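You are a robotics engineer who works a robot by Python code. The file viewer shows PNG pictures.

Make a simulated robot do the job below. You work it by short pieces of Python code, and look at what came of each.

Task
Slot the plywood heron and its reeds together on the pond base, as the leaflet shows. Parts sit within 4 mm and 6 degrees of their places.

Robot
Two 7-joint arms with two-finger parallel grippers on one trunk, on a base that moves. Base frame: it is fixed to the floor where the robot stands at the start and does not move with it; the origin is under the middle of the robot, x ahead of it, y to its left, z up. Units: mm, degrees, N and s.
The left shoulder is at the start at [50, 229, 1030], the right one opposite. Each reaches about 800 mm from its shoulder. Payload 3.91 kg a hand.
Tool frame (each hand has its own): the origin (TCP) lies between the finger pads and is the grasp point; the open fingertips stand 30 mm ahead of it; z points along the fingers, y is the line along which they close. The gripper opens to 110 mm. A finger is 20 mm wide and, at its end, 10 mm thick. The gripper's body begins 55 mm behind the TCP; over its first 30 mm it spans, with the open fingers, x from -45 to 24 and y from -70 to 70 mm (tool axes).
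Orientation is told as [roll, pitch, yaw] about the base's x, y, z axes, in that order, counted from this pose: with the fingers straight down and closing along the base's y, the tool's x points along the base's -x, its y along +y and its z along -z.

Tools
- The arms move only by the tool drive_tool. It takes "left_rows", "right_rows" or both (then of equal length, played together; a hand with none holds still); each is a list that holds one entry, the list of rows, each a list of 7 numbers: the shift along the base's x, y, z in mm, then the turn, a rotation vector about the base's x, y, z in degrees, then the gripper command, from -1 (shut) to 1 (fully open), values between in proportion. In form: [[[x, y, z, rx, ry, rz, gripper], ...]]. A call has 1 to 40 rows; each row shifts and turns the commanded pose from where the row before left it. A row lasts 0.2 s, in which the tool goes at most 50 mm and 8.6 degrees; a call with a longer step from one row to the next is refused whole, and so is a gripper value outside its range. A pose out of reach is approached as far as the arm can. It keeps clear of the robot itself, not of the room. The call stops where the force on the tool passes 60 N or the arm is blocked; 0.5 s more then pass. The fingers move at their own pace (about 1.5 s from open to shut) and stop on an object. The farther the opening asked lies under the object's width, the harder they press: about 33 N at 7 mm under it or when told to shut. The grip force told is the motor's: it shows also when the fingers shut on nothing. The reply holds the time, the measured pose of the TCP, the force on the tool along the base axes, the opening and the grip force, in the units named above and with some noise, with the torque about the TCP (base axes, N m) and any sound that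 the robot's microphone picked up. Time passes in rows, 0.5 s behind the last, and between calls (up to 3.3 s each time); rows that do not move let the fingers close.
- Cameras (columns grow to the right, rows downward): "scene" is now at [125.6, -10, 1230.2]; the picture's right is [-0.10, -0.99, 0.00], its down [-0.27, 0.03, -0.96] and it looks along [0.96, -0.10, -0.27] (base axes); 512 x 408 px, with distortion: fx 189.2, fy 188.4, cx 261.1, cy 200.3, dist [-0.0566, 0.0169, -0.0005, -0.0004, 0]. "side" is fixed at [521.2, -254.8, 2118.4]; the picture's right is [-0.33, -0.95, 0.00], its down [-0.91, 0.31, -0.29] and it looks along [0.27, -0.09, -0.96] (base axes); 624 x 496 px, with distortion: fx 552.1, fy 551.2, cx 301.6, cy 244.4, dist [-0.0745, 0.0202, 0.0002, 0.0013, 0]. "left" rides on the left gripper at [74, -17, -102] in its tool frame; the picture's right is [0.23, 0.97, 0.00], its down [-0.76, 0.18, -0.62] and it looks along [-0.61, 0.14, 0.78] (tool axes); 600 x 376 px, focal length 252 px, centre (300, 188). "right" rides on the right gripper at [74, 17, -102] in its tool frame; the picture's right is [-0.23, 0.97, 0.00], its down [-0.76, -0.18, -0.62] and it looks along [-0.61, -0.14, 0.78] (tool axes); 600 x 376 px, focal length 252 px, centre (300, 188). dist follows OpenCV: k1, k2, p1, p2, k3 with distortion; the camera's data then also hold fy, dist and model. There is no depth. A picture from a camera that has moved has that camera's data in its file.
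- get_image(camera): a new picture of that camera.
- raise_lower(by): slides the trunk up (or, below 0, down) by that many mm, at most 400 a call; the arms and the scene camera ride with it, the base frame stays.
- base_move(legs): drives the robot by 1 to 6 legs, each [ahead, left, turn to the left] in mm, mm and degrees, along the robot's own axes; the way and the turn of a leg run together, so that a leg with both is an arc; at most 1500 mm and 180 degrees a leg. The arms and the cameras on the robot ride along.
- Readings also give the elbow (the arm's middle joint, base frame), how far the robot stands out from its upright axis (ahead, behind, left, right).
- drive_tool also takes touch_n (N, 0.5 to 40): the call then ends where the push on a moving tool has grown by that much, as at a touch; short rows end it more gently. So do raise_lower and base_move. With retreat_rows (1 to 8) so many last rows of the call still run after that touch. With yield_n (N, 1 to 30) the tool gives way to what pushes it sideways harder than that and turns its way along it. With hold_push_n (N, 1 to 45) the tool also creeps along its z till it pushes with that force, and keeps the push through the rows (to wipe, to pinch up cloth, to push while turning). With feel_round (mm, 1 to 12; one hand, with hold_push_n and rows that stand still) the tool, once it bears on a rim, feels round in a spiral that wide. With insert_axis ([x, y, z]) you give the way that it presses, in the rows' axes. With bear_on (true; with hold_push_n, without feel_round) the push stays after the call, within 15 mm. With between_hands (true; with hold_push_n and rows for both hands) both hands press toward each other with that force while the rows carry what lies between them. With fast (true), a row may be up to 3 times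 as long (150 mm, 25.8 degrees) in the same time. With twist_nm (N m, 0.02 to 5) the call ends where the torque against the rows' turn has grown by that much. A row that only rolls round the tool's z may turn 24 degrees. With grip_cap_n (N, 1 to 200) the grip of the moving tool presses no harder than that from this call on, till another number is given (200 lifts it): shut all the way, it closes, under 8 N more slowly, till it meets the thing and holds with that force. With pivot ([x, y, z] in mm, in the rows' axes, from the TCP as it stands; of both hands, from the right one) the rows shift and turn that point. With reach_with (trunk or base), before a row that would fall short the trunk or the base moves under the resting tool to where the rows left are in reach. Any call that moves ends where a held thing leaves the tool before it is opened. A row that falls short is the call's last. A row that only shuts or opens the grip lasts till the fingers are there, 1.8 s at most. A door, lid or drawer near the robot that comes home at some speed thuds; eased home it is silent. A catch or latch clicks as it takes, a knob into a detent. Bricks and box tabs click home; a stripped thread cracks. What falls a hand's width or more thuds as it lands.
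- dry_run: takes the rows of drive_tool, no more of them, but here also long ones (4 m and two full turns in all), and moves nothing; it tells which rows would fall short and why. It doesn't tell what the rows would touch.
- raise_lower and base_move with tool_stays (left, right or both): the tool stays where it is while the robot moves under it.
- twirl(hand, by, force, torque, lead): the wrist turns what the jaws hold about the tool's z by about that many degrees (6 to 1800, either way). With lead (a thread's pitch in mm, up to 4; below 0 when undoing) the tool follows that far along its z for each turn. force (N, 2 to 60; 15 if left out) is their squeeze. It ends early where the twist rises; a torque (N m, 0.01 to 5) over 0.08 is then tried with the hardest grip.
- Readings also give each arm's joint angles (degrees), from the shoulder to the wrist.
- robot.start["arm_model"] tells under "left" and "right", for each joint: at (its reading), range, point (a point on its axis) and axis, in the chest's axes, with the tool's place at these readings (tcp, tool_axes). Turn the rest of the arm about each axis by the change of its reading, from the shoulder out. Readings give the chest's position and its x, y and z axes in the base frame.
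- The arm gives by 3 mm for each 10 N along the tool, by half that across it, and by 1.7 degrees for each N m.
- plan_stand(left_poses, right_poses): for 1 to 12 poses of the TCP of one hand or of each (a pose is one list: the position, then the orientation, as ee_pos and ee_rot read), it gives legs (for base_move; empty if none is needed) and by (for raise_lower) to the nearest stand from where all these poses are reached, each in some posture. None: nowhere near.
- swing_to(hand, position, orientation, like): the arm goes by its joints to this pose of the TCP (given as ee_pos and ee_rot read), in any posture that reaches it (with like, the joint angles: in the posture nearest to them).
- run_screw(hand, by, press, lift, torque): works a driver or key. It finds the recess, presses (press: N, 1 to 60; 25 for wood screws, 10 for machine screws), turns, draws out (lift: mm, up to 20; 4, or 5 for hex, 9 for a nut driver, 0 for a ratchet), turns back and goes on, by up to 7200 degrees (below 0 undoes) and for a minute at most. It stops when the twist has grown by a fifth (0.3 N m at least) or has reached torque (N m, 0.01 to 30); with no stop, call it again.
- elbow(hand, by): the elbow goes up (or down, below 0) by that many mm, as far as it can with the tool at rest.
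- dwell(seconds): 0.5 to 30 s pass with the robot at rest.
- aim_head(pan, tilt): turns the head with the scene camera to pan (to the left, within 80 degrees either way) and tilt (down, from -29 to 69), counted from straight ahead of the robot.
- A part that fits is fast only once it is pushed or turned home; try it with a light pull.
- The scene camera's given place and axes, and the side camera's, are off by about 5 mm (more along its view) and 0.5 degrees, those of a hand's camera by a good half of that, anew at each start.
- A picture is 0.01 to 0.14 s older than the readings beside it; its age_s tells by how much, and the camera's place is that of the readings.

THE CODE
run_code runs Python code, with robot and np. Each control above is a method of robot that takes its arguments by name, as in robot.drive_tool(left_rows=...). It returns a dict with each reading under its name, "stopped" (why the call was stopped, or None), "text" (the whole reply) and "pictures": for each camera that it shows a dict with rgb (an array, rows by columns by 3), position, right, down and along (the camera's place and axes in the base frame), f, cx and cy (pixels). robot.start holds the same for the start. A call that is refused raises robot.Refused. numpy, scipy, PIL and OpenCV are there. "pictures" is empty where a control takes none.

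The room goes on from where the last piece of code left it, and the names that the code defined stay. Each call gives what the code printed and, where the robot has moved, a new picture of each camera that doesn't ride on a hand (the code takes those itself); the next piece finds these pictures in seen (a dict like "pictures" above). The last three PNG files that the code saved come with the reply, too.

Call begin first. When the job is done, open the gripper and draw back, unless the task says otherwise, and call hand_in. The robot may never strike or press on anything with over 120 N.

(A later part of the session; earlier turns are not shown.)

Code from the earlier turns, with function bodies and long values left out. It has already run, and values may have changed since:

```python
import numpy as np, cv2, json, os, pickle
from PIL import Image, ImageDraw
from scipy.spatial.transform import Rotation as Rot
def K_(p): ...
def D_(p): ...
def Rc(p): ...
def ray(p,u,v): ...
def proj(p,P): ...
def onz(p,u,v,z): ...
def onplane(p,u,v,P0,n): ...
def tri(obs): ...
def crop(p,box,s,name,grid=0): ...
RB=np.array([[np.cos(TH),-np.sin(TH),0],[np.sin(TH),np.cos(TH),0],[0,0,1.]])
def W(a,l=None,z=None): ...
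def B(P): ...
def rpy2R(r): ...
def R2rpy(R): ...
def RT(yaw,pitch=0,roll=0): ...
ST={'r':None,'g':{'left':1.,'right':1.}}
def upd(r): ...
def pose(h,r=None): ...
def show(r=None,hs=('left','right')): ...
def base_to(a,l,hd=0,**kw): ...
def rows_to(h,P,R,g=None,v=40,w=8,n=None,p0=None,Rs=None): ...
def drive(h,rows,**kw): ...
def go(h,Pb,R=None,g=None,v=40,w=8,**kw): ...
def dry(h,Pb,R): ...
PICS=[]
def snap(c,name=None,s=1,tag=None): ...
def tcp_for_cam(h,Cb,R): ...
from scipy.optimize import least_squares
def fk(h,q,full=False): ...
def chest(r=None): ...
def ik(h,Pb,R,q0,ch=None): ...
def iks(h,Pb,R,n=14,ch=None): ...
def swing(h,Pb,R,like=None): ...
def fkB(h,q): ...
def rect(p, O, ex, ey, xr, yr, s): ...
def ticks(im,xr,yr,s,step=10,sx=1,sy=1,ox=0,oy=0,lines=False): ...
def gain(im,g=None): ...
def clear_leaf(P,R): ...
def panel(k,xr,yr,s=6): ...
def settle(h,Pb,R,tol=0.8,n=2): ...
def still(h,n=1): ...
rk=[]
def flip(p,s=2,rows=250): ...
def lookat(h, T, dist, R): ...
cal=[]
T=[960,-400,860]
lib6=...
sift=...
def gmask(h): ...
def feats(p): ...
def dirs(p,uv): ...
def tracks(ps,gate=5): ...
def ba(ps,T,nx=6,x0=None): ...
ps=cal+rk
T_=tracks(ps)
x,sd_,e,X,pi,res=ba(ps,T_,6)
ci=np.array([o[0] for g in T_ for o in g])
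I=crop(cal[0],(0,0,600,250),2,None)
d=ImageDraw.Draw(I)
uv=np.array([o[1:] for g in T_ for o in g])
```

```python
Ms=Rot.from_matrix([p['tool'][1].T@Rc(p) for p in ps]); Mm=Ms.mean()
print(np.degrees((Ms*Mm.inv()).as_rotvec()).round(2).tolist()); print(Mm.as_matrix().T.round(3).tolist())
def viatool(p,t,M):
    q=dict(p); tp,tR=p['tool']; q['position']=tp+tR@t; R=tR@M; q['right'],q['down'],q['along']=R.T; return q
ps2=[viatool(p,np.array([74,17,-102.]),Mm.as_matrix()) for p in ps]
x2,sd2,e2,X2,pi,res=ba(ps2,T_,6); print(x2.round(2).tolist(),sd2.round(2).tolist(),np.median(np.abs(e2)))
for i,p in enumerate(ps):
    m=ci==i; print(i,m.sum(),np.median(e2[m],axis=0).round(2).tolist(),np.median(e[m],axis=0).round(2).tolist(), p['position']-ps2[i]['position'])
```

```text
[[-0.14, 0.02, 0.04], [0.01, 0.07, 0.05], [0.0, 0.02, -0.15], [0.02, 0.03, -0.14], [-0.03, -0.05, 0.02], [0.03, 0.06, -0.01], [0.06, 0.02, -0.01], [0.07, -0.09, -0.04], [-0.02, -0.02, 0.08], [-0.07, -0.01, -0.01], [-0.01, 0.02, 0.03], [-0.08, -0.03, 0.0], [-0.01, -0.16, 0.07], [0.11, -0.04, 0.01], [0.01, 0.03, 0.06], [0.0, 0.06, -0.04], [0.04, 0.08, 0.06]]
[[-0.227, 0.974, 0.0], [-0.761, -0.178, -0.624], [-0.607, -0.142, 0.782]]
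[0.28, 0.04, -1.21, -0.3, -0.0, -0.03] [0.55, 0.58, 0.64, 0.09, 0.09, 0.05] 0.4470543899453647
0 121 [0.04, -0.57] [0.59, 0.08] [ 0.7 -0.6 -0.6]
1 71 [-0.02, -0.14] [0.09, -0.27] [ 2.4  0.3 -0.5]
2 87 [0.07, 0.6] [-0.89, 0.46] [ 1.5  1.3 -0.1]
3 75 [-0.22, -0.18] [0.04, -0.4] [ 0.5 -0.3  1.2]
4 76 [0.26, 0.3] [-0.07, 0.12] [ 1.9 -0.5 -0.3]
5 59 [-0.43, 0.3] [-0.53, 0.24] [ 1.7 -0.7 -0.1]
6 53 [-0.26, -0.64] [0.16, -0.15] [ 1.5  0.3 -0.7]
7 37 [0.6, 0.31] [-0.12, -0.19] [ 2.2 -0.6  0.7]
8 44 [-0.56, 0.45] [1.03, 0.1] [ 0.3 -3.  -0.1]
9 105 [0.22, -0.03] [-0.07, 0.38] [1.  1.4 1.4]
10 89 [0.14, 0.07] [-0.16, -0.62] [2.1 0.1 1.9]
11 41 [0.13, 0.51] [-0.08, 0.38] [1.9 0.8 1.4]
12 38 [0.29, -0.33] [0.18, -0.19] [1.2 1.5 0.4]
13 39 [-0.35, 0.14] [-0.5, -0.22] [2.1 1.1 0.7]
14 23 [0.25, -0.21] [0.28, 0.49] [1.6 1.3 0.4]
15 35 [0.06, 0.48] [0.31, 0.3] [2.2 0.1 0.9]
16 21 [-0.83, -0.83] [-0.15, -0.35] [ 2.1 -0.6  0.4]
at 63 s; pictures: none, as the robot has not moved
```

```python
go('right',[950,-380,1020],RT(0,0)); still('right')
def mv(h,d,n=None,g=None,rv=(0,0,0),**kw):
    d=W(d); rv=W(rv); n=n or max(1,int(np.ceil(np.linalg.norm(d)/40)),int(np.ceil(np.linalg.norm(rv)/8)))
    return drive(h,[[*map(float,d/n),*map(float,rv/n),float(ST['g'][h] if g is None else g)]]*n,**kw)
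def shift(p0,p1):
    g0=cv2.cvtColor(p0['rgb'],cv2.COLOR_RGB2GRAY);g1=cv2.cvtColor(p1['rgb'],cv2.COLOR_RGB2GRAY)
    pts=cv2.goodFeaturesToTrack(g0,150,0.02,6,mask=cv2.erode(gmask(p0['cam']),np.ones((21,21),np.uint8)))
    q,s,_=cv2.calcOpticalFlowPyrLK(g0,g1,pts,None); return np.median((q-pts)[s[:,0]>0,0],axis=0)
p0=snap('right')
def line(tag):
    p=snap('right'); r=ST['r']; c,Rch=chest(); f=B(c+Rch@fk('right',r['right_joint angles'])[0])
    print(tag,r['time'],'ee',B(r['right_ee_pos']),R2rpy(RB.T@pose('right')[1]),'cam',B(p['position']),'fk',f,'chest',B(c),'px',shift(p0,p).round(2).tolist())
line('0')
for i in range(3): upd(robot.dwell(seconds=2)); line('dwell')
for d in ([20,0,0],[-20,0,0],[0,20,0],[0,-20,0],[0,0,20],[0,0,-20],[0,80,80],[2,0,0],[0,2,0],[0,0,2]):
    mv('right',d); mv('right',-np.array(d)); line(str(d)); 
    if np.linalg.norm(d)>50: still('right'); line('  still')
for i in range(3): mv('right',[0,0.5,0]); line('+.5')
```

```text
0 63.7 ee [ 947.8 -379.8 1021. ] [ 0.1 -0.2  0.1] cam [ 876.5 -363.6 1124.7] fk [ 949.6 -380.8 1021.6] chest [ 538.2  -96.4 1180.5] px [-0.0, -0.0]
dwell 65.7 ee [ 947.7 -379.6 1021. ] [ 0.  -0.2  0.1] cam [ 876.4 -363.3 1124.7] fk [ 949.4 -380.5 1021.1] chest [ 538.2  -96.4 1180.5] px [0.05000000074505806, 0.12999999523162842]
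dwell 67.7 ee [ 947.8 -379.6 1021. ] [ 0.  -0.2  0.1] cam [ 876.4 -363.3 1124.7] fk [ 949.4 -380.5 1021.1] chest [ 538.2  -96.4 1180.5] px [0.03999999910593033, 0.11999999731779099]
dwell 69.7 ee [ 947.8 -379.6 1021. ] [ 0.  -0.2  0.1] cam [ 876.4 -363.3 1124.7] fk [ 949.4 -380.5 1021.1] chest [ 538.2  -96.4 1180.5] px [0.03999999910593033, 0.12999999523162842]
[20, 0, 0] 71.1 ee [ 950.1 -379.3 1020.5] [ 0.  -0.2  0.1] cam [ 877.8 -363.4 1123.1] fk [ 950.3 -379.7 1020.4] chest [ 538.4  -96.4 1180.5] px [-0.7799999713897705, 0.2199999988079071]
[-20, 0, 0] 72.5 ee [ 951.4 -380.  1020.1] [0.1 0.  0.1] cam [ 880.1 -363.6 1122.8] fk [ 951.2 -379.7 1020.3] chest [ 537.7  -96.3 1178.8] px [-1.1100000143051147, -0.5199999809265137]
[0, 20, 0] 73.9 ee [ 951.6 -381.2 1019.5] [0.1 0.  0.1] cam [ 879.  -363.8 1122.5] fk [ 951.1 -380.6 1020. ] chest [ 537.9  -96.1 1178.8] px [-0.36000001430511475, -0.3799999952316284]
[0, -20, 0] 75.2 ee [ 950.9 -380.6 1020.2] [ 0.  -0.1  0.1] cam [ 879.  -364.  1122.6] fk [ 951.1 -381.2 1020.4] chest [ 537.7  -96.3 1178.8] px [0.10000000149011612, -0.5899999737739563]
[0, 0, 20] 76.5 ee [ 948.7 -380.8 1019.5] [0.1 0.  0.1] cam [ 875.9 -362.6 1122.2] fk [ 947.8 -380.2 1020. ] chest [ 537.   -96.7 1179.7] px [-0.2800000011920929, 1.4700000286102295]
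[0, 0, -20] 77.8 ee [ 949.6 -379.4 1017.9] [ 0.1 -0.1  0.1] cam [ 877.8 -362.  1121.5] fk [ 948.9 -379.2 1019.4] chest [ 537.   -96.6 1179.7] px [-1.2799999713897705, 0.9700000286102295]
[0, 80, 80] 80.0 ee [ 952.6 -380.7 1017.6] [0.1 0.  0.1] cam [ 878.9 -362.8 1121.2] fk [ 953.2 -380.2 1019.3] chest [ 538.9  -96.3 1182.1] px [-1.2200000286102295, -0.7200000286102295]
  still 80.3 ee [ 952.6 -380.7 1017.9] [0.1 0.  0.1] cam [ 878.8 -362.8 1121.4] fk [ 953.  -380.6 1019.3] chest [ 538.9  -96.4 1182.1] px [-1.0499999523162842, -0.7400000095367432]
[2, 0, 0] 81.3 ee [ 951.6 -379.3 1020.7] [0.1 0.  0.1] cam [ 879.2 -363.2 1123.2] fk [ 953.1 -380.6 1021. ] chest [ 538.9  -96.5 1182.1] px [-0.7699999809265137, -0.8799999952316284]
[0, 2, 0] 82.5 ee [ 951.4 -380.  1019.3] [0.1 0.  0.1] cam [ 878.6 -362.9 1121.9] fk [ 953.  -380.4 1020.3] chest [ 538.9  -96.5 1182.1] px [-0.9300000071525574, -0.75]
[0, 0, 2] 83.4 ee [ 951.6 -380.  1020.8] [ 0.1 -0.1  0.1] cam [ 878.6 -363.7 1122. ] fk [ 951.7 -380.8 1020.1] chest [ 539.   -96.5 1182.1] px [-0.5799999833106995, -0.20999999344348907]
+.5 83.7 ee [ 951.5 -380.  1020.7] [ 0.1 -0.1  0.1] cam [ 878.6 -363.7 1121.9] fk [ 951.6 -380.8 1020.1] chest [ 538.9  -96.5 1182.1] px [-0.5600000023841858, -0.09000000357627869]
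+.5 84.1 ee [ 952.2 -378.8 1020.3] [ 0.1 -0.1  0.1] cam [ 877.  -361.6 1122.9] fk [ 951.9 -379.3 1020.6] chest [ 539.   -96.5 1182.1] px [-1.1699999570846558, 0.07000000029802322]
+.5 84.4 ee [ 952.2 -378.7 1020.2] [ 0.1 -0.1  0.1] cam [ 877.  -361.5 1122.9] fk [ 951.8 -379.4 1020.6] chest [ 538.9  -96.5 1182.1] px [-1.3700000047683716, 0.1599999964237213]
at 84 s; pictures: scene, side
```

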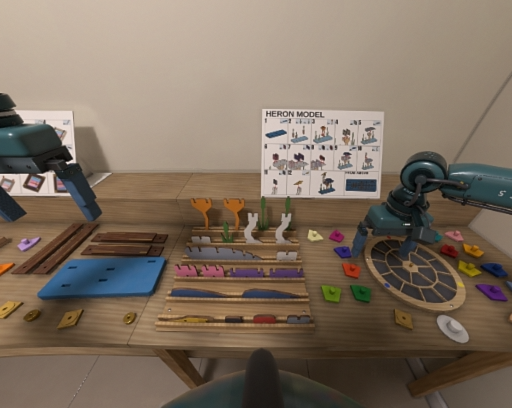

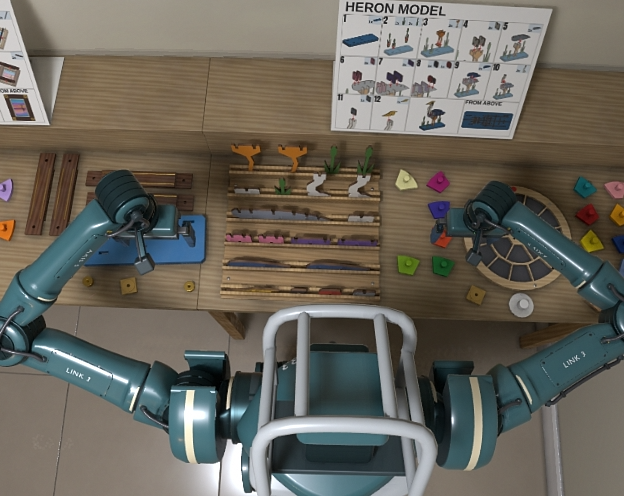

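```python
go('right',[980,-380,1060],RT(0,0))
T=[960,-420,860]
for yaw,pit,rol,ds in [(-30,0,0,270),(-60,0,0,270),(-90,0,0,270),(-120,0,0,270),(-150,0,0,270),(-180,0,0,270),(-180,-15,0,290),(-210,0,0,270),(-240,0,0,270),(-265,0,0,270),(-240,10,10,310),(-200,10,0,330),(-150,-10,-10,330),(-110,15,0,300),(-70,-15,0,330),(-30,10,15,300)]:
    R=RT(yaw,pit,rol); P=lookat('right',T,ds,R); t=dry('right',P,R)
    if 'every row' in t and P[2]>995:
        go('right',P,R); still('right'); cal.append(snap('right',tag='cal'))
    else: print(yaw,P,t[:120])
show(); print(len(cal))
lib7=r'''
from scipy.sparse import lil_matrix
def rel(ps):
    t=np.mean([p['tool'][1].T@(p['position']-p['tool'][0]) for p in ps],axis=0)
    M=Rot.from_matrix([p['tool'][1].T@Rc(p) for p in ps]).mean().as_matrix(); return t,M
def fuse(p,t,M):
    tp,tR=p['tool']; R2=Rot.from_matrix(Rc(p)@M.T); R=Rot.concatenate([Rot.from_matrix(tR),R2]).mean().as_matrix()
    return (tp+p['position']-R@t)/2,R
def ba2(ps,T,t0,M0,tm=None,Mm=None,fixmount=False,sp=0.45,sr=0.05,spx=0.35):
    n=len(ps);ci=np.array([o[0] for g in T for o in g]);pi=np.array([k for k,g in enumerate(T) for o in g]);uv=np.array([o[1:] for g in T for o in g])
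    F=[fuse(p,t0,M0) for p in ps];P0=np.array([f[0] for f in F]);R0_=np.array([f[1] for f in F]);f0=ps[0]['f']
    tm=t0 if tm is None else tm; Mm=M0 if Mm is None else Mm
    xy=(uv-np.array([300,188.]))/f0
    def cams(x):
        v=x[6:].reshape(n,6);Rt=Rot.from_rotvec(np.radians(v[:,3:]*sr)).as_matrix()@R0_;Pt=P0+v[:,:3]*sp
        return Pt+Rt@(tm+x[:3]),Rt@(Rot.from_rotvec(np.radians(x[3:6])).as_matrix()@Mm)
    def res(x,ret=False):
        Cs,Rs=cams(x);R=Rs[ci];C=Cs[ci]
        d=np.einsum('nij,nj->ni',R,np.c_[xy,np.ones(len(uv))]);d/=np.linalg.norm(d,axis=1)[:,None]
        M=np.eye(3)-d[:,:,None]*d[:,None,:];A=np.zeros((len(T),3,3));b=np.zeros((len(T),3))
        np.add.at(A,pi,M);np.add.at(b,pi,np.einsum('nij,nj->ni',M,C));X=np.linalg.solve(A,b[...,None])[...,0]
        Pc=np.einsum('nji,nj->ni',R,X[pi]-C);e=(Pc[:,:2]/Pc[:,2:]-xy)*f0
        if ret: return e,X,pi
        z=e.ravel()/spx; z=np.sign(z)*np.sqrt(2*np.log1p(z*z/2))
        return np.r_[z,x[6:],x[:6]*(1e3 if fixmount else 0.1)]
    s=least_squares(res,np.zeros(6+6*n),max_nfev=25)
    e,X,pi=res(s.x,True);sd_=np.sqrt(np.diag(np.linalg.inv(s.jac.T@s.jac)))[:6]
    return dict(t=tm+s.x[:3],M=Rot.from_rotvec(np.radians(s.x[3:6])).as_matrix()@Mm,x=s.x,sd=sd_,e=e,X=X,pi=pi,cams=cams(s.x))
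def prune(T,o,th=1.6):
    m=np.zeros(len(T));np.maximum.at(m,o['pi'],np.linalg.norm(o['e'],axis=1));return [g for g,k in zip(T,m) if k<th]
'''
open('lib7.py','w').write(lib7); exec(lib7)
```

```text
short by 3.3 []
short by 4.8 []
short by 4.1 []
left B [ 870.4  218.5 1199.6] rpy [0.2 0.  1.4] F [ 1.  -1.2  0.2] w 109.9 0.0 q [ 130   69  -94  114  -62  114 -128] elb [ 685.   417.1 1259.8]
right B [ 937.6 -447.7 1038.1] rpy [ 15.2  10.1 -29.8] F [1.  0.3 0.7] w 110.1 0.1 q [ 107   80 -102  106  -69   86 -122] elb [ 666.1 -626.2 1196.1]
t 112.4 robot [538.3 -97.9] 0.2 chest z 1177.8 out [448.0, 295.0, 575.0, 591.0] stopped None
27
at 112 s; pictures: scene, side
```

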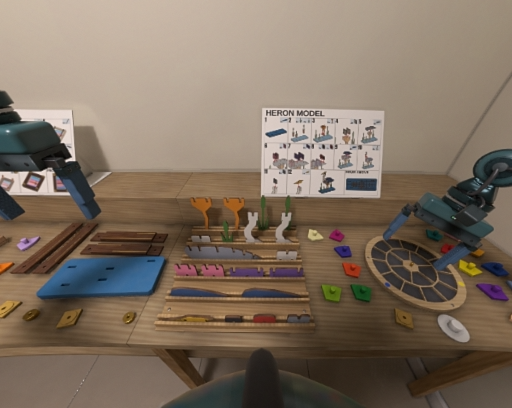

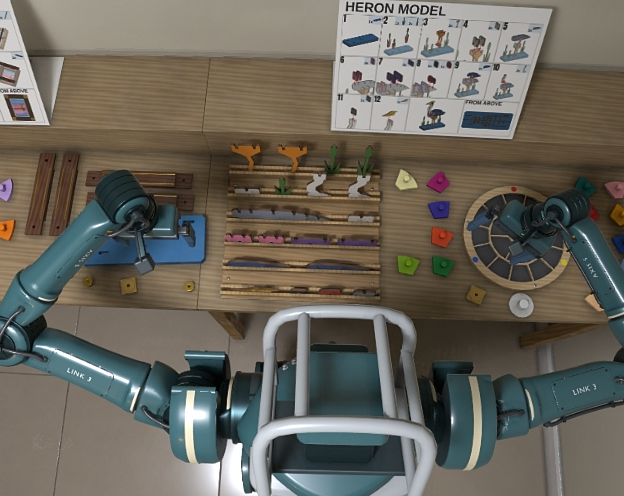

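```python
import time; t0_=time.time()
ps=cal+rk; T_=tracks(ps,4); print(len(T_),np.bincount([o[0] for g in T_ for o in g]))
tR0,MR0=rel([p for p in PICS if p['cam']=='right']); print(tR0.round(2).tolist())
o=ba2(ps,T_,tR0,MR0); print(o['t'].round(2).tolist(),o['x'][:6].round(2).tolist(),o['sd'].round(2).tolist(),np.median(np.abs(o['e'])),o['x'][6:].reshape(-1,6).std(0))
T2=prune(T_,o); o=ba2(ps,T2,tR0,MR0,spx=0.3); print(len(T2),o['t'].round(2).tolist(),o['x'][:6].round(2).tolist(),o['sd'].round(2).tolist(),np.median(np.abs(o['e'])),o['x'][6:].reshape(-1,6).std(0))
print(np.histogram(o['X'][:,2],bins=np.arange(840,880,1))[0]); print(time.time()-t0_)
```

```text
486 [131  78  93 110  89  67  59  45  48 124  89  95  81  54  53  75  97  70  91  72  63  89 100  53  65  43  85  35  36  39  22  36  25]
[72.83, 17.47, -102.42]
[73.7, 16.99, -104.74] [0.87, -0.48, -2.32, 0.03, -0.21, -0.19] [0.23, 0.18, 0.51, 0.03, 0.03, 0.05] 0.2937009153495541 [0.8 0.8 0.8 0.5 0.5 0.8]
335 [73.77, 16.64, -105.23] [0.95, -0.83, -2.82, -0.03, -0.2, -0.19] [0.25, 0.18, 0.54, 0.03, 0.03, 0.05] 0.1657986069174694 [0.9 0.8 0.9 0.5 0.4 0.7]
[ 0  0  1  3  1  0  2  3  8 23 19 13 15  8 11 11  9  6 10 11 10 11  8 10 16 26 15  3  5  4  6 13  1  6  2  2  3  0  0]
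9.249992847442627
at 112 s; pictures: none, as the robot has not moved
```

```python
CAL={'right':dict(t0=tR0,M0=MR0,t=(o['t']+np.array([73.7,16.99,-104.74]))/2,M=o['M'])}
def toolcam(p):
    # camera in the tool frame, expressed so that rect() can use tool coordinates directly
    c=CAL[p['cam']]; q={k:p[k] for k in('rgb','f','cx','cy')}; q['position']=RB@c['t']; q['right'],q['down'],q['along']=(RB@c['M']).T; return q
def fix(p):
    c=CAL[p['cam']]; P,R=fuse(p,c['t0'],c['M0']); q={k:p[k] for k in('rgb','f','cx','cy','cam','id','w')}
    q['position']=P+R@c['t']; q['right'],q['down'],q['along']=(R@c['M']).T; q['tool']=(P,R); return q
avg=dict(cal[0]); avg['rgb']=gain(np.median([c['rgb'] for c in cal],axis=0).astype(np.uint8),2.2)
ims=[np.array(ticks(rect(toolcam(avg),[0,y,0],[1,0,0],[0,0,1],(-35,35),(-45,45),8),(-35,35),(-45,45),8,10,lines=True)) for y in(-55,55)]
Image.fromarray(np.hstack(ims)).save('a.png')
crop(avg,(130,90,480,250),3.4,'b.png',20)
```

```text
at 112 s; pictures: a.png, b.png
```

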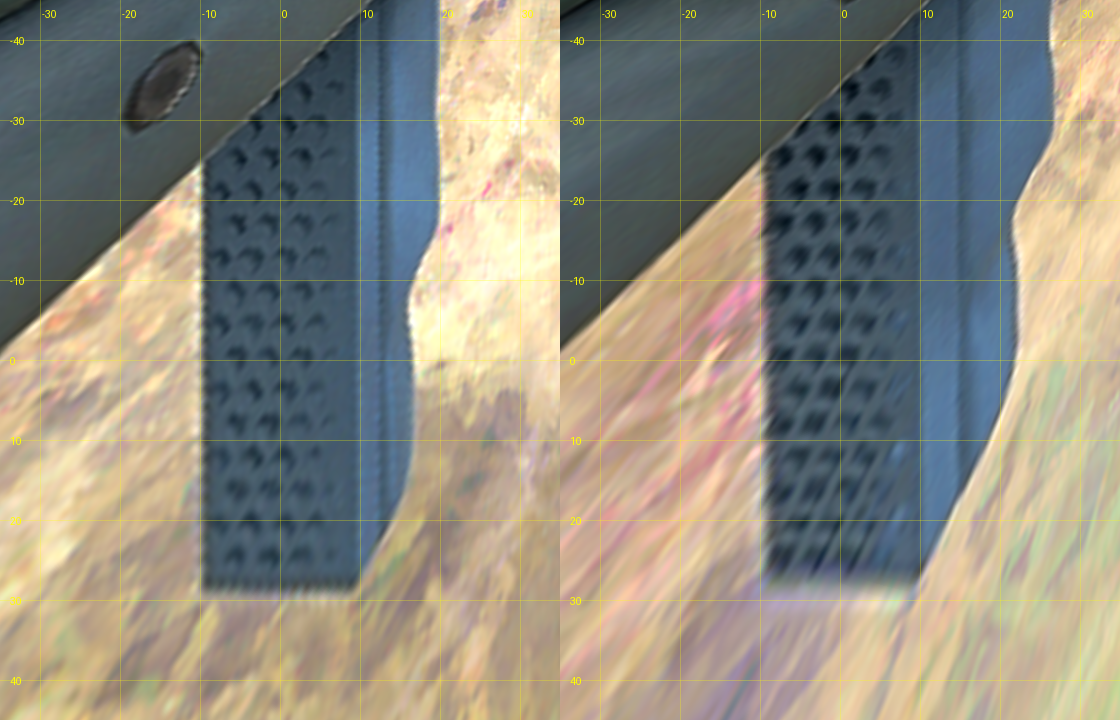

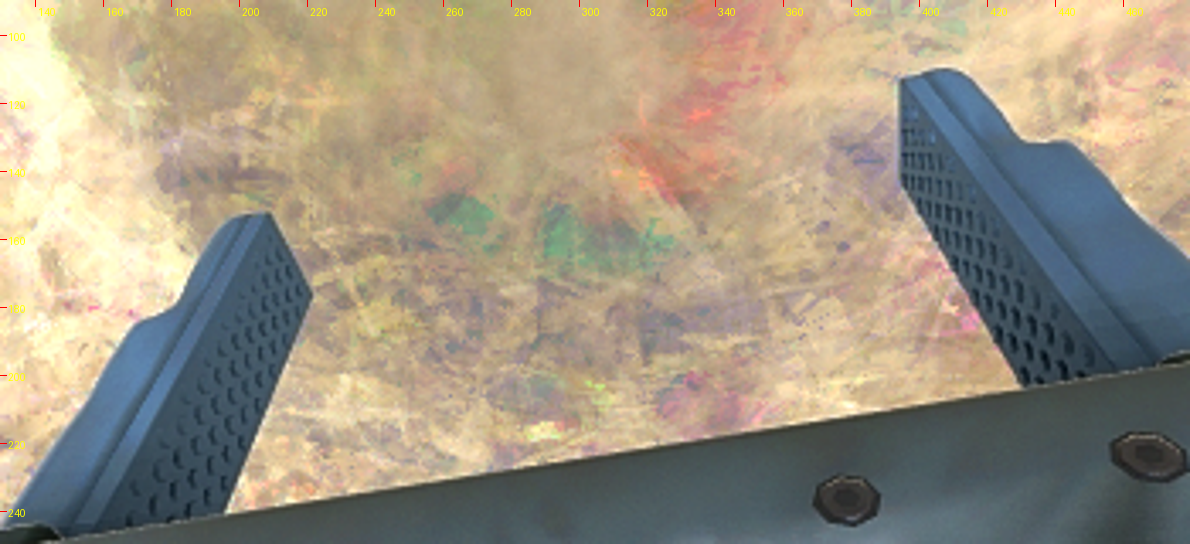

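```python
go('right',[960,-330,1100],RT(0,-25))
base_to(440,100); show()
rk2=[]
def view(h,P,R,lst,tag=None):
    t=dry(h,P,R)
    if 'every row' in t:
        go(h,P,R); still(h); p=snap(h,tag=tag); lst.append(p); return p
    print('skip',P,t[:140])
R=RT(0,-22)
go('right',[830,-170,1060],R)
for a,z,ls in ((830,985,(-185,-115,-45,25,95)),(920,1010,(95,25,-45,-115,-185)),(1010,1065,(-185,-115,-45,25,95))):
    for l in ls: view('right',[a,l,z],R,rk2,'rack')
show()
Image.fromarray(np.vstack([flip(rk2[1]),flip(rk2[3])])).save('a.png')
Image.fromarray(np.vstack([flip(rk2[6]),flip(rk2[8])])).save('b.png')
```

```text
left B [ 771.5  413.2 1198.7] rpy [0.2 0.1 1.3] F [ 0.1  0.4 -0.3] w 109.9 0.0 q [ 130   69  -94  115  -62  113 -128] elb [ 582.7  610.7 1261.1]
right B [ 861.3 -135.7 1098.3] rpy [ -0.1 -25.1  -0.1] F [-1.  -0.8  0.2] w 110.1 0.1 q [ 117   63 -101  128  -95   82 -114] elb [ 634.4 -397.3 1247.4]
t 116.6 robot [437.9  96.9] 0.4 chest z 1179.9 out [444.0, 295.0, 575.0, 558.0] stopped None
short by 3.2 []
short by 3.3 []
short by 3.7 []
short by 3.8 []
left B [ 771.2  413.4 1196.6] rpy [0.2 0.1 1.3] F [ 0.8 -0.  -0.6] w 109.9 0.0 q [ 129   70  -94  115  -63  113 -128] elb [ 584.4  612.4 1262.6]
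right B [1010.    98.  1067.5] rpy [  0.5 -22.   -0. ] F [ 0.1 -0.5  0.4] w 110.1 0.0 q [ 103   10  -98   76  -96   78 -114] elb [ 789.3 -168.5 1250.9]
t 137.1 robot [437.8  97.3] 0.4 chest z 1183.9 out [593.0, 295.0, 576.0, 330.0] stopped None
at 137 s; pictures: scene, side, a.png, b.png
```

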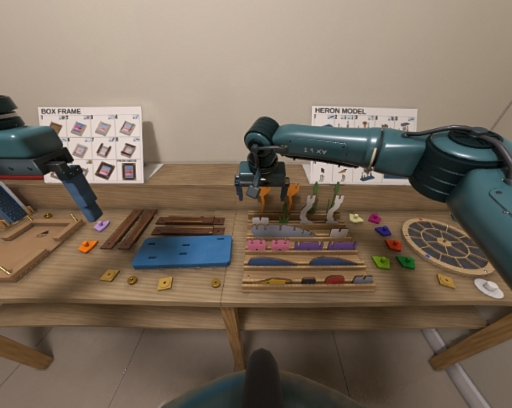

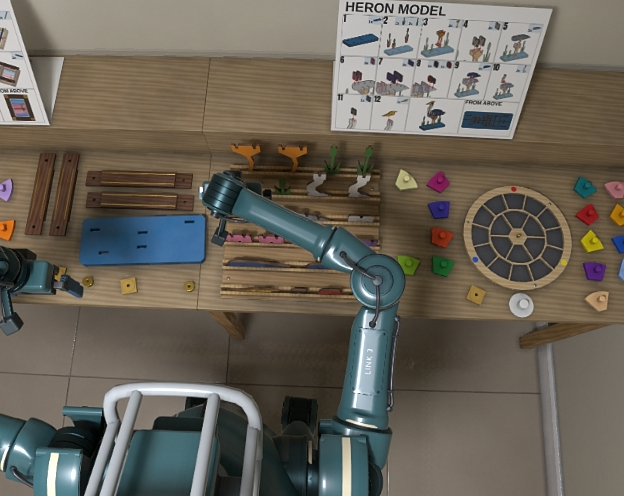

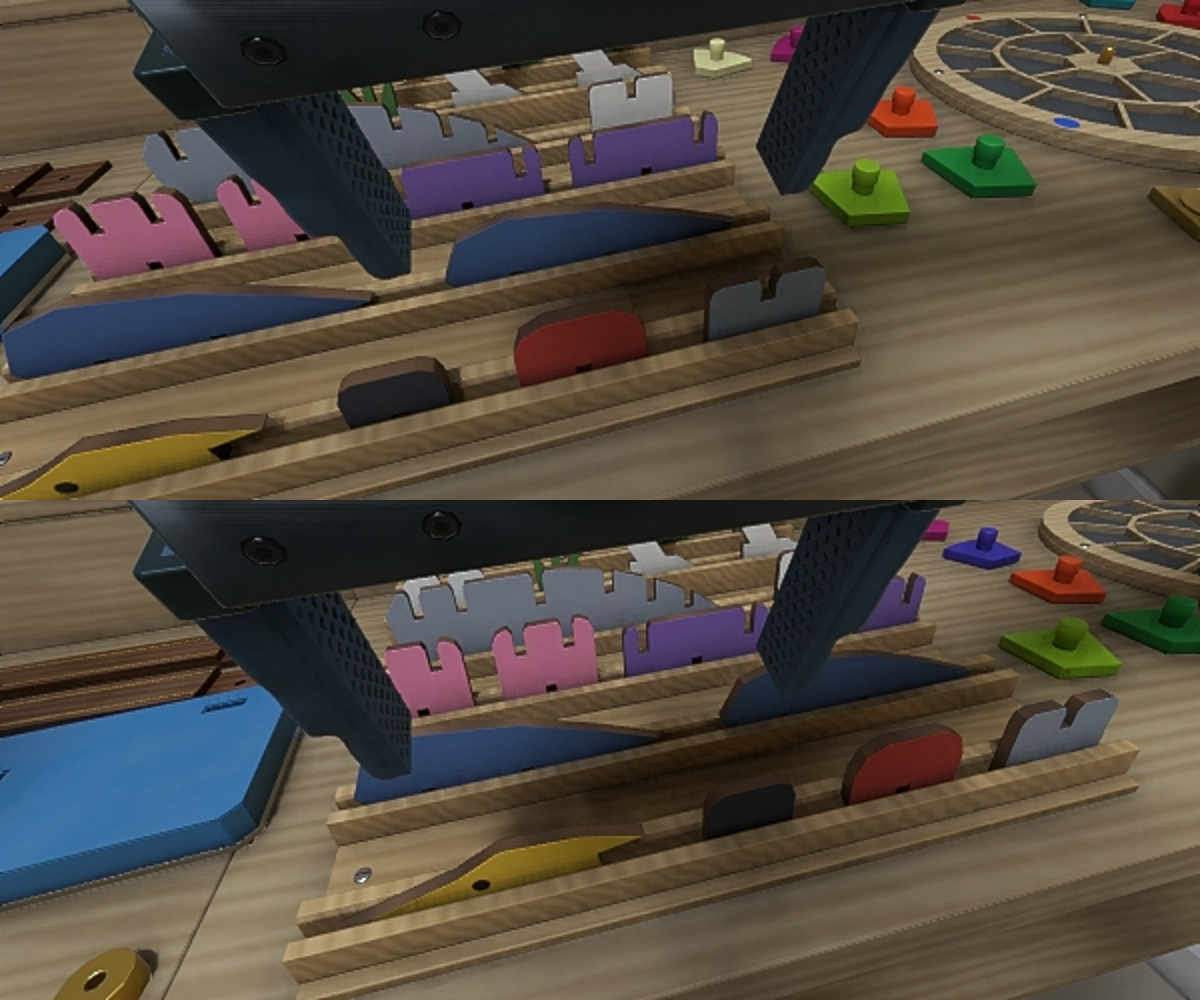

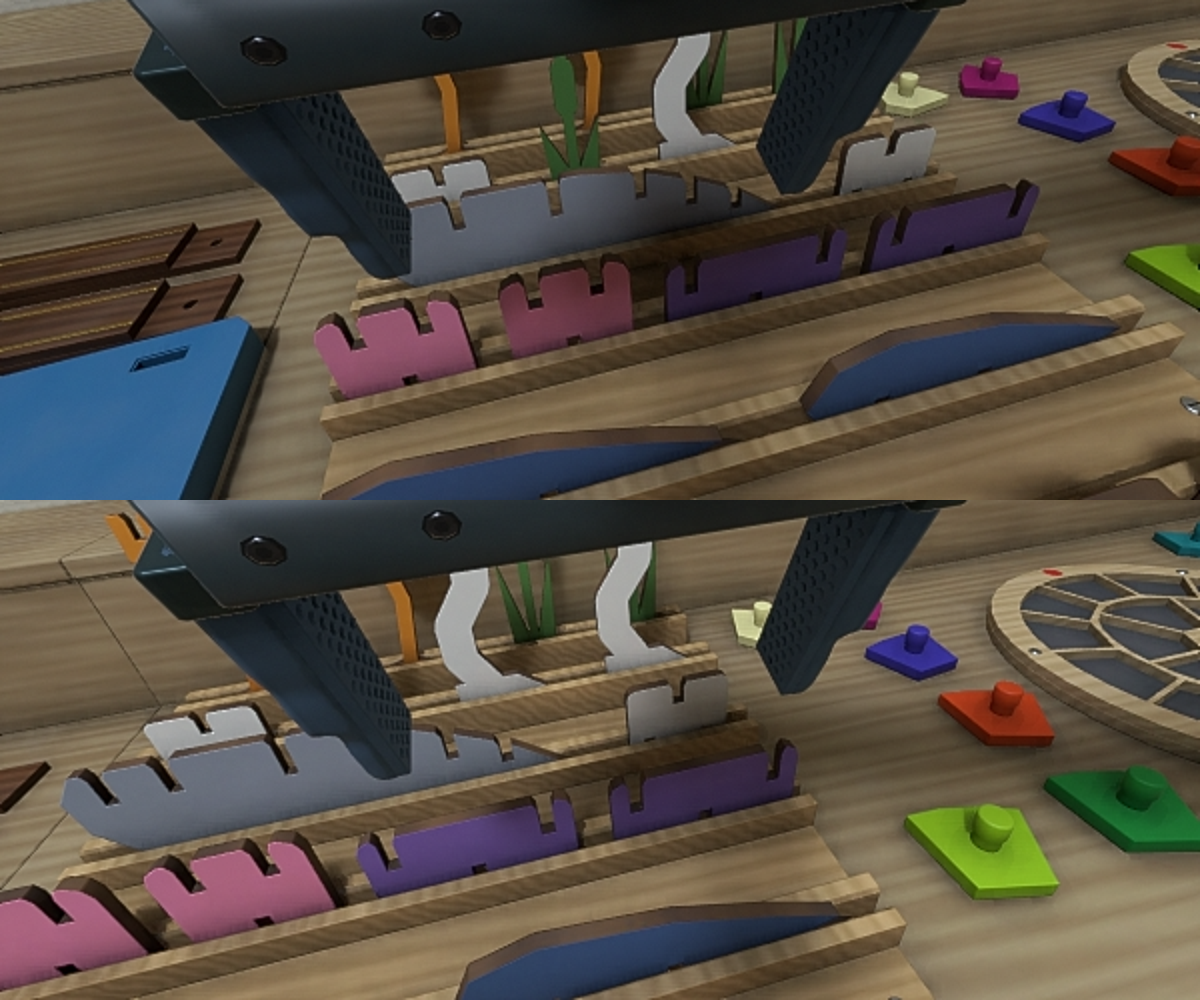

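```python
lib8=r'''
def refine(ps,gate=4):
    c=CAL[ps[0]['cam']]; T=tracks(ps,gate)
    o=ba2(ps,T,c['t0'],c['M0'],c['t'],c['M'],True); T=prune(T,o); o=ba2(ps,T,c['t0'],c['M0'],c['t'],c['M'],True,spx=0.3)
    print('refine',len(T),np.bincount([x[0] for g in T for x in g],minlength=len(ps)),round(np.median(np.abs(o['e'])),2))
    out=[]
    for p,C,R in zip(ps,*o['cams']):
        q=fix(p); q['position']=C; q['right'],q['down'],q['along']=R.T; Rt=R@c['M'].T; q['tool']=(C-Rt@c['t'],Rt); out.append(q)
    return out
def rectm(p,O,ex,ey,xr,yr,s):
    q=dict(p); q['rgb']=np.dstack([p['rgb'],gmask(p['cam'])]); r=rect(q,O,ex,ey,xr,yr,s); return r[...,:3].astype(np.float32),r[...,3]>250
def stack(ps,O,ex,ey,xr,yr,s,maxd=330,cover=0.5):
    I=[];ctr=np.array(O)+np.array(ex)*np.mean(xr)+np.array(ey)*np.mean(yr)
    for p in ps:
        if np.linalg.norm(B(p['position'])-ctr)>maxd: continue
        im,m=rectm(p,O,ex,ey,xr,yr,s)
        if m.mean()>cover: im[~m]=np.nan; I.append(im)
    return np.array(I)
import warnings; warnings.filterwarnings('ignore')
def chroma(I): return I/(I.sum(-1,keepdims=True)+12)
'''
open('lib8.py','w').write(lib8); exec(lib8)
RK=refine(rk+rk2)
rows_guess=[(1145,(880,1030)),(1085,(875,1000)),(1025,(870,930)),(965,(870,920)),(905,(868,905)),(845,(866,895))]
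for a0,zr in rows_guess:
    out=[]
    for lr in((-215,-95),(-95,25),(25,145)):
        cs=[];As=np.arange(a0-20,a0+20,1.)
        for a in As:
            I=stack(RK,[a,0,0],[0,1,0],[0,0,1],lr,zr,0.8,cover=0.3); C=chroma(I)
            cs.append(np.nanmean(np.abs(C-np.nanmedian(C,0))))
        out.append((As[np.argmin(cs)],len(I)))
    print(a0,out)
```

```text
refine 221 [57 78 66 36 53 34 19 23 23 15 13 20 38 39 32 32 41 66 80 76 37] 0.15
1145 [(np.float64(1153.0), 3), (np.float64(1152.0), 6), (np.float64(1156.0), 3)]
1085 [(np.float64(1088.0), 7), (np.float64(1089.0), 10), (np.float64(1095.0), 7)]
1025 [(np.float64(1030.0), 8), (np.float64(1030.0), 12), (np.float64(1029.0), 7)]
965 [(np.float64(970.0), 10), (np.float64(970.0), 13), (np.float64(969.0), 8)]
905 [(np.float64(909.0), 8), (np.float64(909.0), 9), (np.float64(910.0), 7)]
845 [(np.float64(828.0), 5), (np.float64(827.0), 6), (np.float64(825.0), 4)]
at 137 s; pictures: none, as the robot has not moved
```

```python
def ortho(ps,a,lr,zr,s=4,maxd=330,cover=0.25,lines=True,step=10,n=(0,-1,0)):
    xr=(0,lr[1]-lr[0]);yr=(0,zr[1]-zr[0])
    I=stack(ps,[a,lr[1],zr[1]],[0,-1,0],[0,0,-1],xr,yr,s,maxd,cover)
    im=gain(np.nan_to_num(np.nanmedian(I,0)).astype(np.uint8))
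    return np.array(ticks(im,xr,yr,s,step,-1,-1,lr[1],zr[1],lines))
Image.fromarray(np.vstack([ortho(RK,1151.5,(-230,150),(870,1040),3.3,400),ortho(RK,1090.5,(-230,150),(865,1020),3.3,400)])).save('a.png')
Image.fromarray(np.vstack([ortho(RK,a,(-230,150),(860,z),3.3) for a,z in((1030,935),(970,930),(909.5,915),(849,910))])).save('b.png')
```

```text
at 137 s; pictures: a.png, b.png
```

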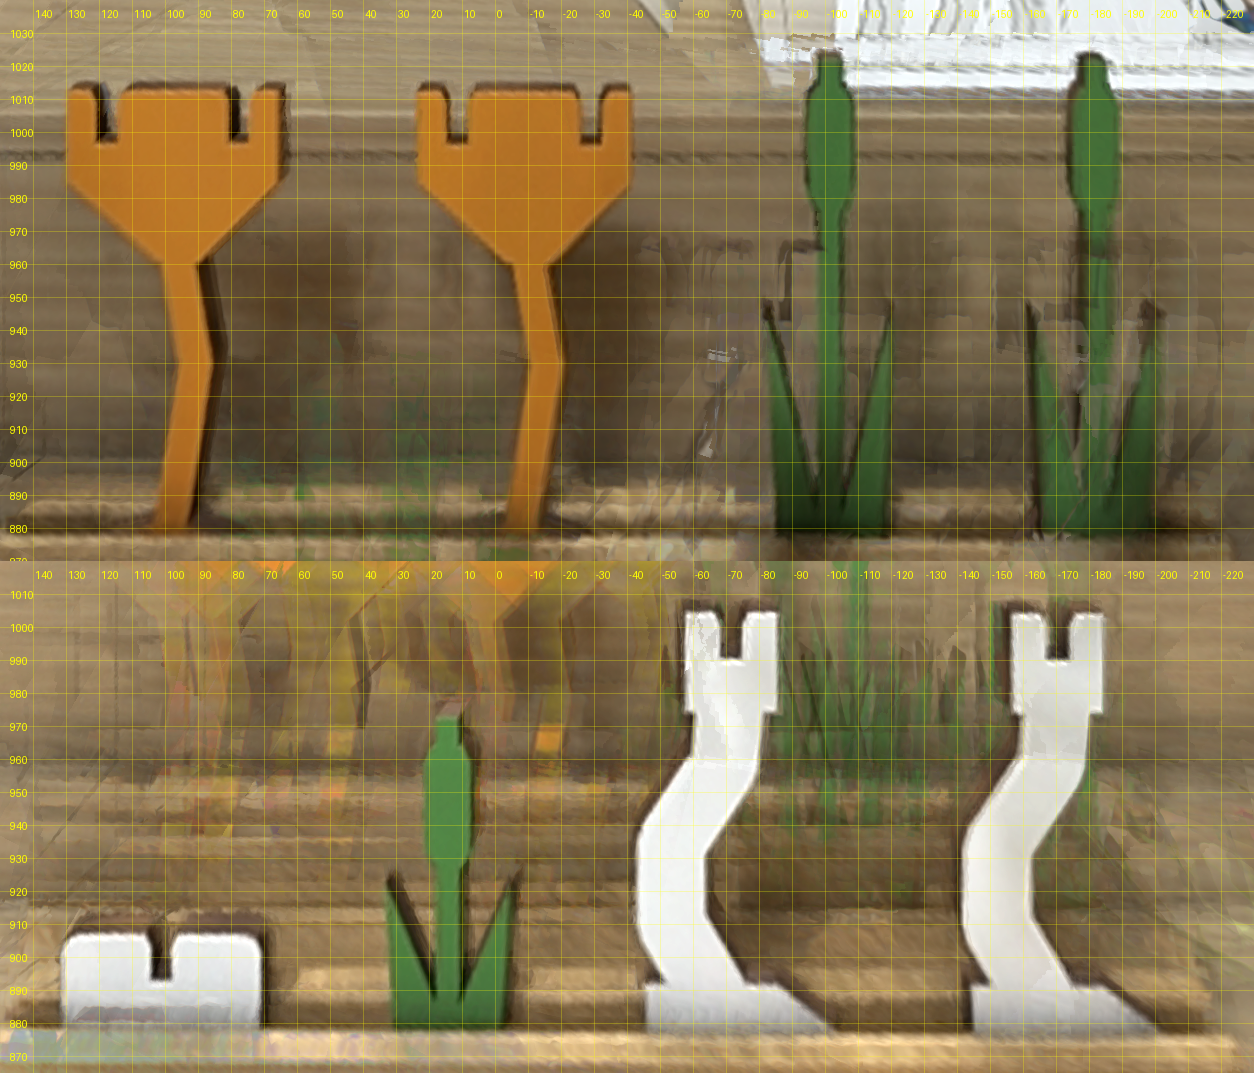

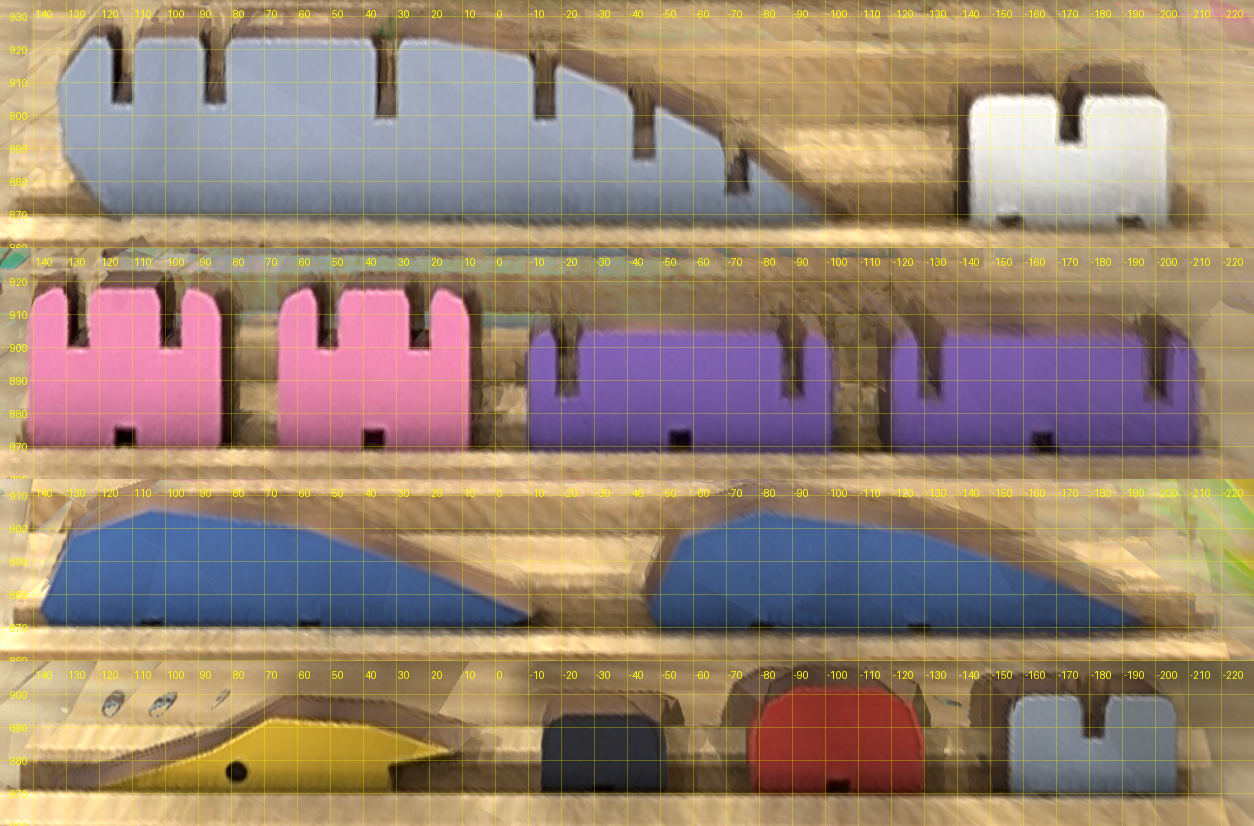

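```python
pickle.dump(dict(CAL=CAL,RK=RK),open('cal.pkl','wb'))
q0=np.array([110,20,-100,90,-80,80,-20.])
for st in((555,330,1200),(555,370,1200),(555,330,1280)):
    ch=(W(*st),RB); print(st)
    for P,yaw in (([1154,-101,1020],-90),([1154,-180,1020],-90),([1093,-170,1010],-90),([852,-181,915],-90),([852,60,910],-90),([990,470,1050],-90),([925,440,990],-90),([1010,230,1050],-90),([960,450,1100],0),([960,440,1260],0),([960,450,1280],-90),([960,250,1100],0)):
        qq=q0.copy(); qq[6]=-110-yaw
        print('  ',P,yaw,*[np.round(x) for x in ik('right',P,RT(yaw),qq,ch)])
```

```text
(555, 330, 1200)
   [1154, -101, 1020] -90 [ 94.  40. -99.  41. -83.  88. -89.] 0.0 27.0 [ 854.  -84. 1216.]
   [1154, -180, 1020] -90 [  92.   31.  -98.    8.  -83.   90. -113.] 5.0 6.0 [ 881.  -41. 1205.]
   [1093, -170, 1010] -90 [ 95.  56. -99.  56. -85.  87. -91.] 0.0 28.0 [ 794. -146. 1212.]
   [852, -181, 915] -90 [ 47. 101. -72. 109. -91.  65. -80.] 0.0 35.0 [ 580. -207. 1231.]
   [852, 60, 910] -90 [  66.   74.  -88.  135. -110.   80.  -28.] 0.0 9.0 [ 699. -192. 1159.]
   [990, 470, 1050] -90 [102. -12. -98.  65. -75.  86. -14.] 0.0 11.0 [ 899.  184. 1258.]
   [925, 440, 990] -90 [ 96.  -4. -99.  88. -84.  80.   1.] 0.0 19.0 [ 911.  144. 1228.]
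   [1010, 230, 1050] -90 [ 106.   30. -104.   99.  -77.   83.  -23.] 0.0 32.0 [ 874.  -36. 1274.]
   [960, 450, 1100] 0 [ 111.   -7.  -98.   76.  -67.   85. -100.] 0.0 16.0 [ 891.  158. 1308.]
   [960, 440, 1260] 0 [ 131.  -10. -100.   59.  -47.   98. -112.] 0.0 13.0 [ 835.  172. 1397.]
   [960, 450, 1280] -90 [ 133.  -13. -101.   52.  -44.  101.  -25.] 0.0 10.0 [ 825.  191. 1401.]
   [960, 250, 1100] 0 [ 115.   29. -103.  107.  -69.   84. -106.] 0.0 31.0 [ 861.  -33. 1315.]
(555, 370, 1200)
   [1154, -101, 1020] -90 [ 93.  38. -97.  29. -84.  89. -99.] 0.0 26.0 [ 861.  -35. 1211.]
   [1154, -180, 1020] -90 [  92.   34. -101.    8.  -80.   88. -117.] 21.0 6.0 [ 873.  -16. 1205.]
   [1093, -170, 1010] -90 [  93.   55.  -98.   45.  -85.   88. -100.] 0.0 27.0 [ 801. -100. 1209.]
   [852, -181, 915] -90 [ 46. 101. -71. 102. -87.  65. -89.] 0.0 42.0 [ 580. -167. 1233.]
   [852, 60, 910] -90 [  58.   82.  -80.  133. -108.   78.  -37.] 0.0 11.0 [ 662. -163. 1169.]
   [990, 470, 1050] -90 [ 104.   -4. -100.   75.  -74.   83.  -13.] 0.0 19.0 [ 905.  183. 1269.]
   [925, 440, 990] -90 [  98.    3. -101.   96.  -84.   79.    2.] 0.0 26.0 [ 913.  145. 1237.]
   [1010, 230, 1050] -90 [ 106.   36. -104.  102.  -78.   84.  -27.] 0.0 31.0 [ 857.  -27. 1269.]
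   [960, 450, 1100] 0 [ 113.    0. -100.   84.  -66.   83. -100.] 0.0 23.0 [ 892.  158. 1317.]
   [960, 440, 1260] 0 [ 133.   -2. -101.   68.  -46.   96. -112.] 0.0 19.0 [ 836.  170. 1406.]
   [960, 450, 1280] -90 [ 135.   -5. -102.   62.  -43.   98.  -24.] 0.0 17.0 [ 826.  187. 1414.]
   [960, 250, 1100] 0 [ 115.   36. -103.  110.  -70.   85. -109.] 0.0 30.0 [ 843.  -26. 1308.]
(555, 330, 1280)
   [1154, -101, 1020] -90 [ 84.  39. -93.  38. -87.  82. -91.] 0.0 33.0 [ 857.  -78. 1252.]
   [1154, -180, 1020] -90 [  83.   31.  -91.    8.  -86.   82. -113.] 8.0 6.0 [ 880.  -40. 1245.]
   [1093, -170, 1010] -90 [ 82.  55. -92.  53. -89.  80. -92.] 0.0 35.0 [ 798. -140. 1251.]
   [852, -181, 915] -90 [ 24.  94. -61. 102. -95.  53. -78.] 0.0 42.0 [ 613. -209. 1285.]
   [852, 60, 910] -90 [  51.   69.  -87.  127. -122.   72.  -28.] 0.0 17.0 [ 705. -182. 1200.]
   [990, 470, 1050] -90 [ 89. -12. -97.  65. -88.  83. -13.] 0.0 11.0 [ 904.  184. 1274.]
   [925, 440, 990] -90 [  82.   -4. -100.   85.  -97.   80.    1.] 0.0 19.0 [ 909.  145. 1235.]
   [1010, 230, 1050] -90 [  94.   30. -102.   99.  -88.   80.  -22.] 0.0 35.0 [ 883.  -37. 1293.]
   [960, 450, 1100] 0 [ 99.  -7. -99.  78. -79.  82. -96.] 0.0 16.0 [ 907.  156. 1326.]
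   [960, 440, 1260] 0 [ 122.   -6.  -99.   71.  -56.   90. -105.] 0.0 17.0 [ 865.  155. 1441.]
   [960, 450, 1280] -90 [125.  -9. -99.  66. -53.  91. -17.] 0.0 14.0 [ 856.  169. 1450.]
   [960, 250, 1100] 0 [ 103.   30. -103.  109.  -82.   81. -102.] 0.0 34.0 [ 878.  -35. 1337.]
at 137 s; pictures: none, as the robot has not moved
```

```python
go('right',[860,-20,1120],RT(0,0))
upd(robot.raise_lower(by=60))
base_to(450,340); base_to(550,340); show()
bs=[]
go('right',[960,250,1060],RT(0,0))
for P,R in [([975,250,985],RT(0,5)),([955,345,975],RT(0,5)),([940,440,975],RT(0,5)),([940,440,975],RT(-45,10)),([950,440,975],RT(-90,15)),([950,345,975],RT(-90,15)),([1000,270,975],RT(-90,10)),([980,300,985],RT(-135,10)),([960,345,985],RT(-180,10)),([960,400,1050],RT(-100,10))]:
    view('right',P,R,bs,'base')
show()
Image.fromarray(np.vstack([flip(bs[1]),flip(bs[4])])).save('a.png')
```

```text
left B [ 881.9  655.  1257.9] rpy [0.3 0.1 1.1] F [ 0.  -0.1 -0.1] w 109.9 0.1 q [ 129   69  -94  115  -62  113 -128] elb [ 695.6  853.7 1323.9]
right B [ 968.2  220.8 1178.6] rpy [ 0.   0.  -0.2] F [-0.3  0.6  0.1] w 110.1 0.0 q [ 111   36  -92  104  -71   96 -110] elb [ 845.8  -52.3 1333.5]
t 144.5 robot [549.7 343.3] 0.4 chest z 1241.9 out [465.0, 295.0, 576.0, 452.0] stopped None
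left B [ 883.2  654.4 1257.4] rpy [0.2 0.  1.1] F [-0.7 -0.3 -0.8] w 109.9 0.0 q [ 130   69  -94  114  -62  114 -128] elb [ 699.1  853.3 1319.1]
right B [ 960.2  398.3 1050.3] rpy [ -0.1  10.1 -99.7] F [-0.5  0.9  0. ] w 110.1 0.1 q [ 94  12 -95  96 -87  76   4] elb [ 905.3   67.8 1258.3]
t 164.0 robot [550.  343.3] 0.4 chest z 1234.7 out [483.0, 295.0, 574.0, 324.0] stopped None
at 164 s; pictures: scene, side, a.png
```

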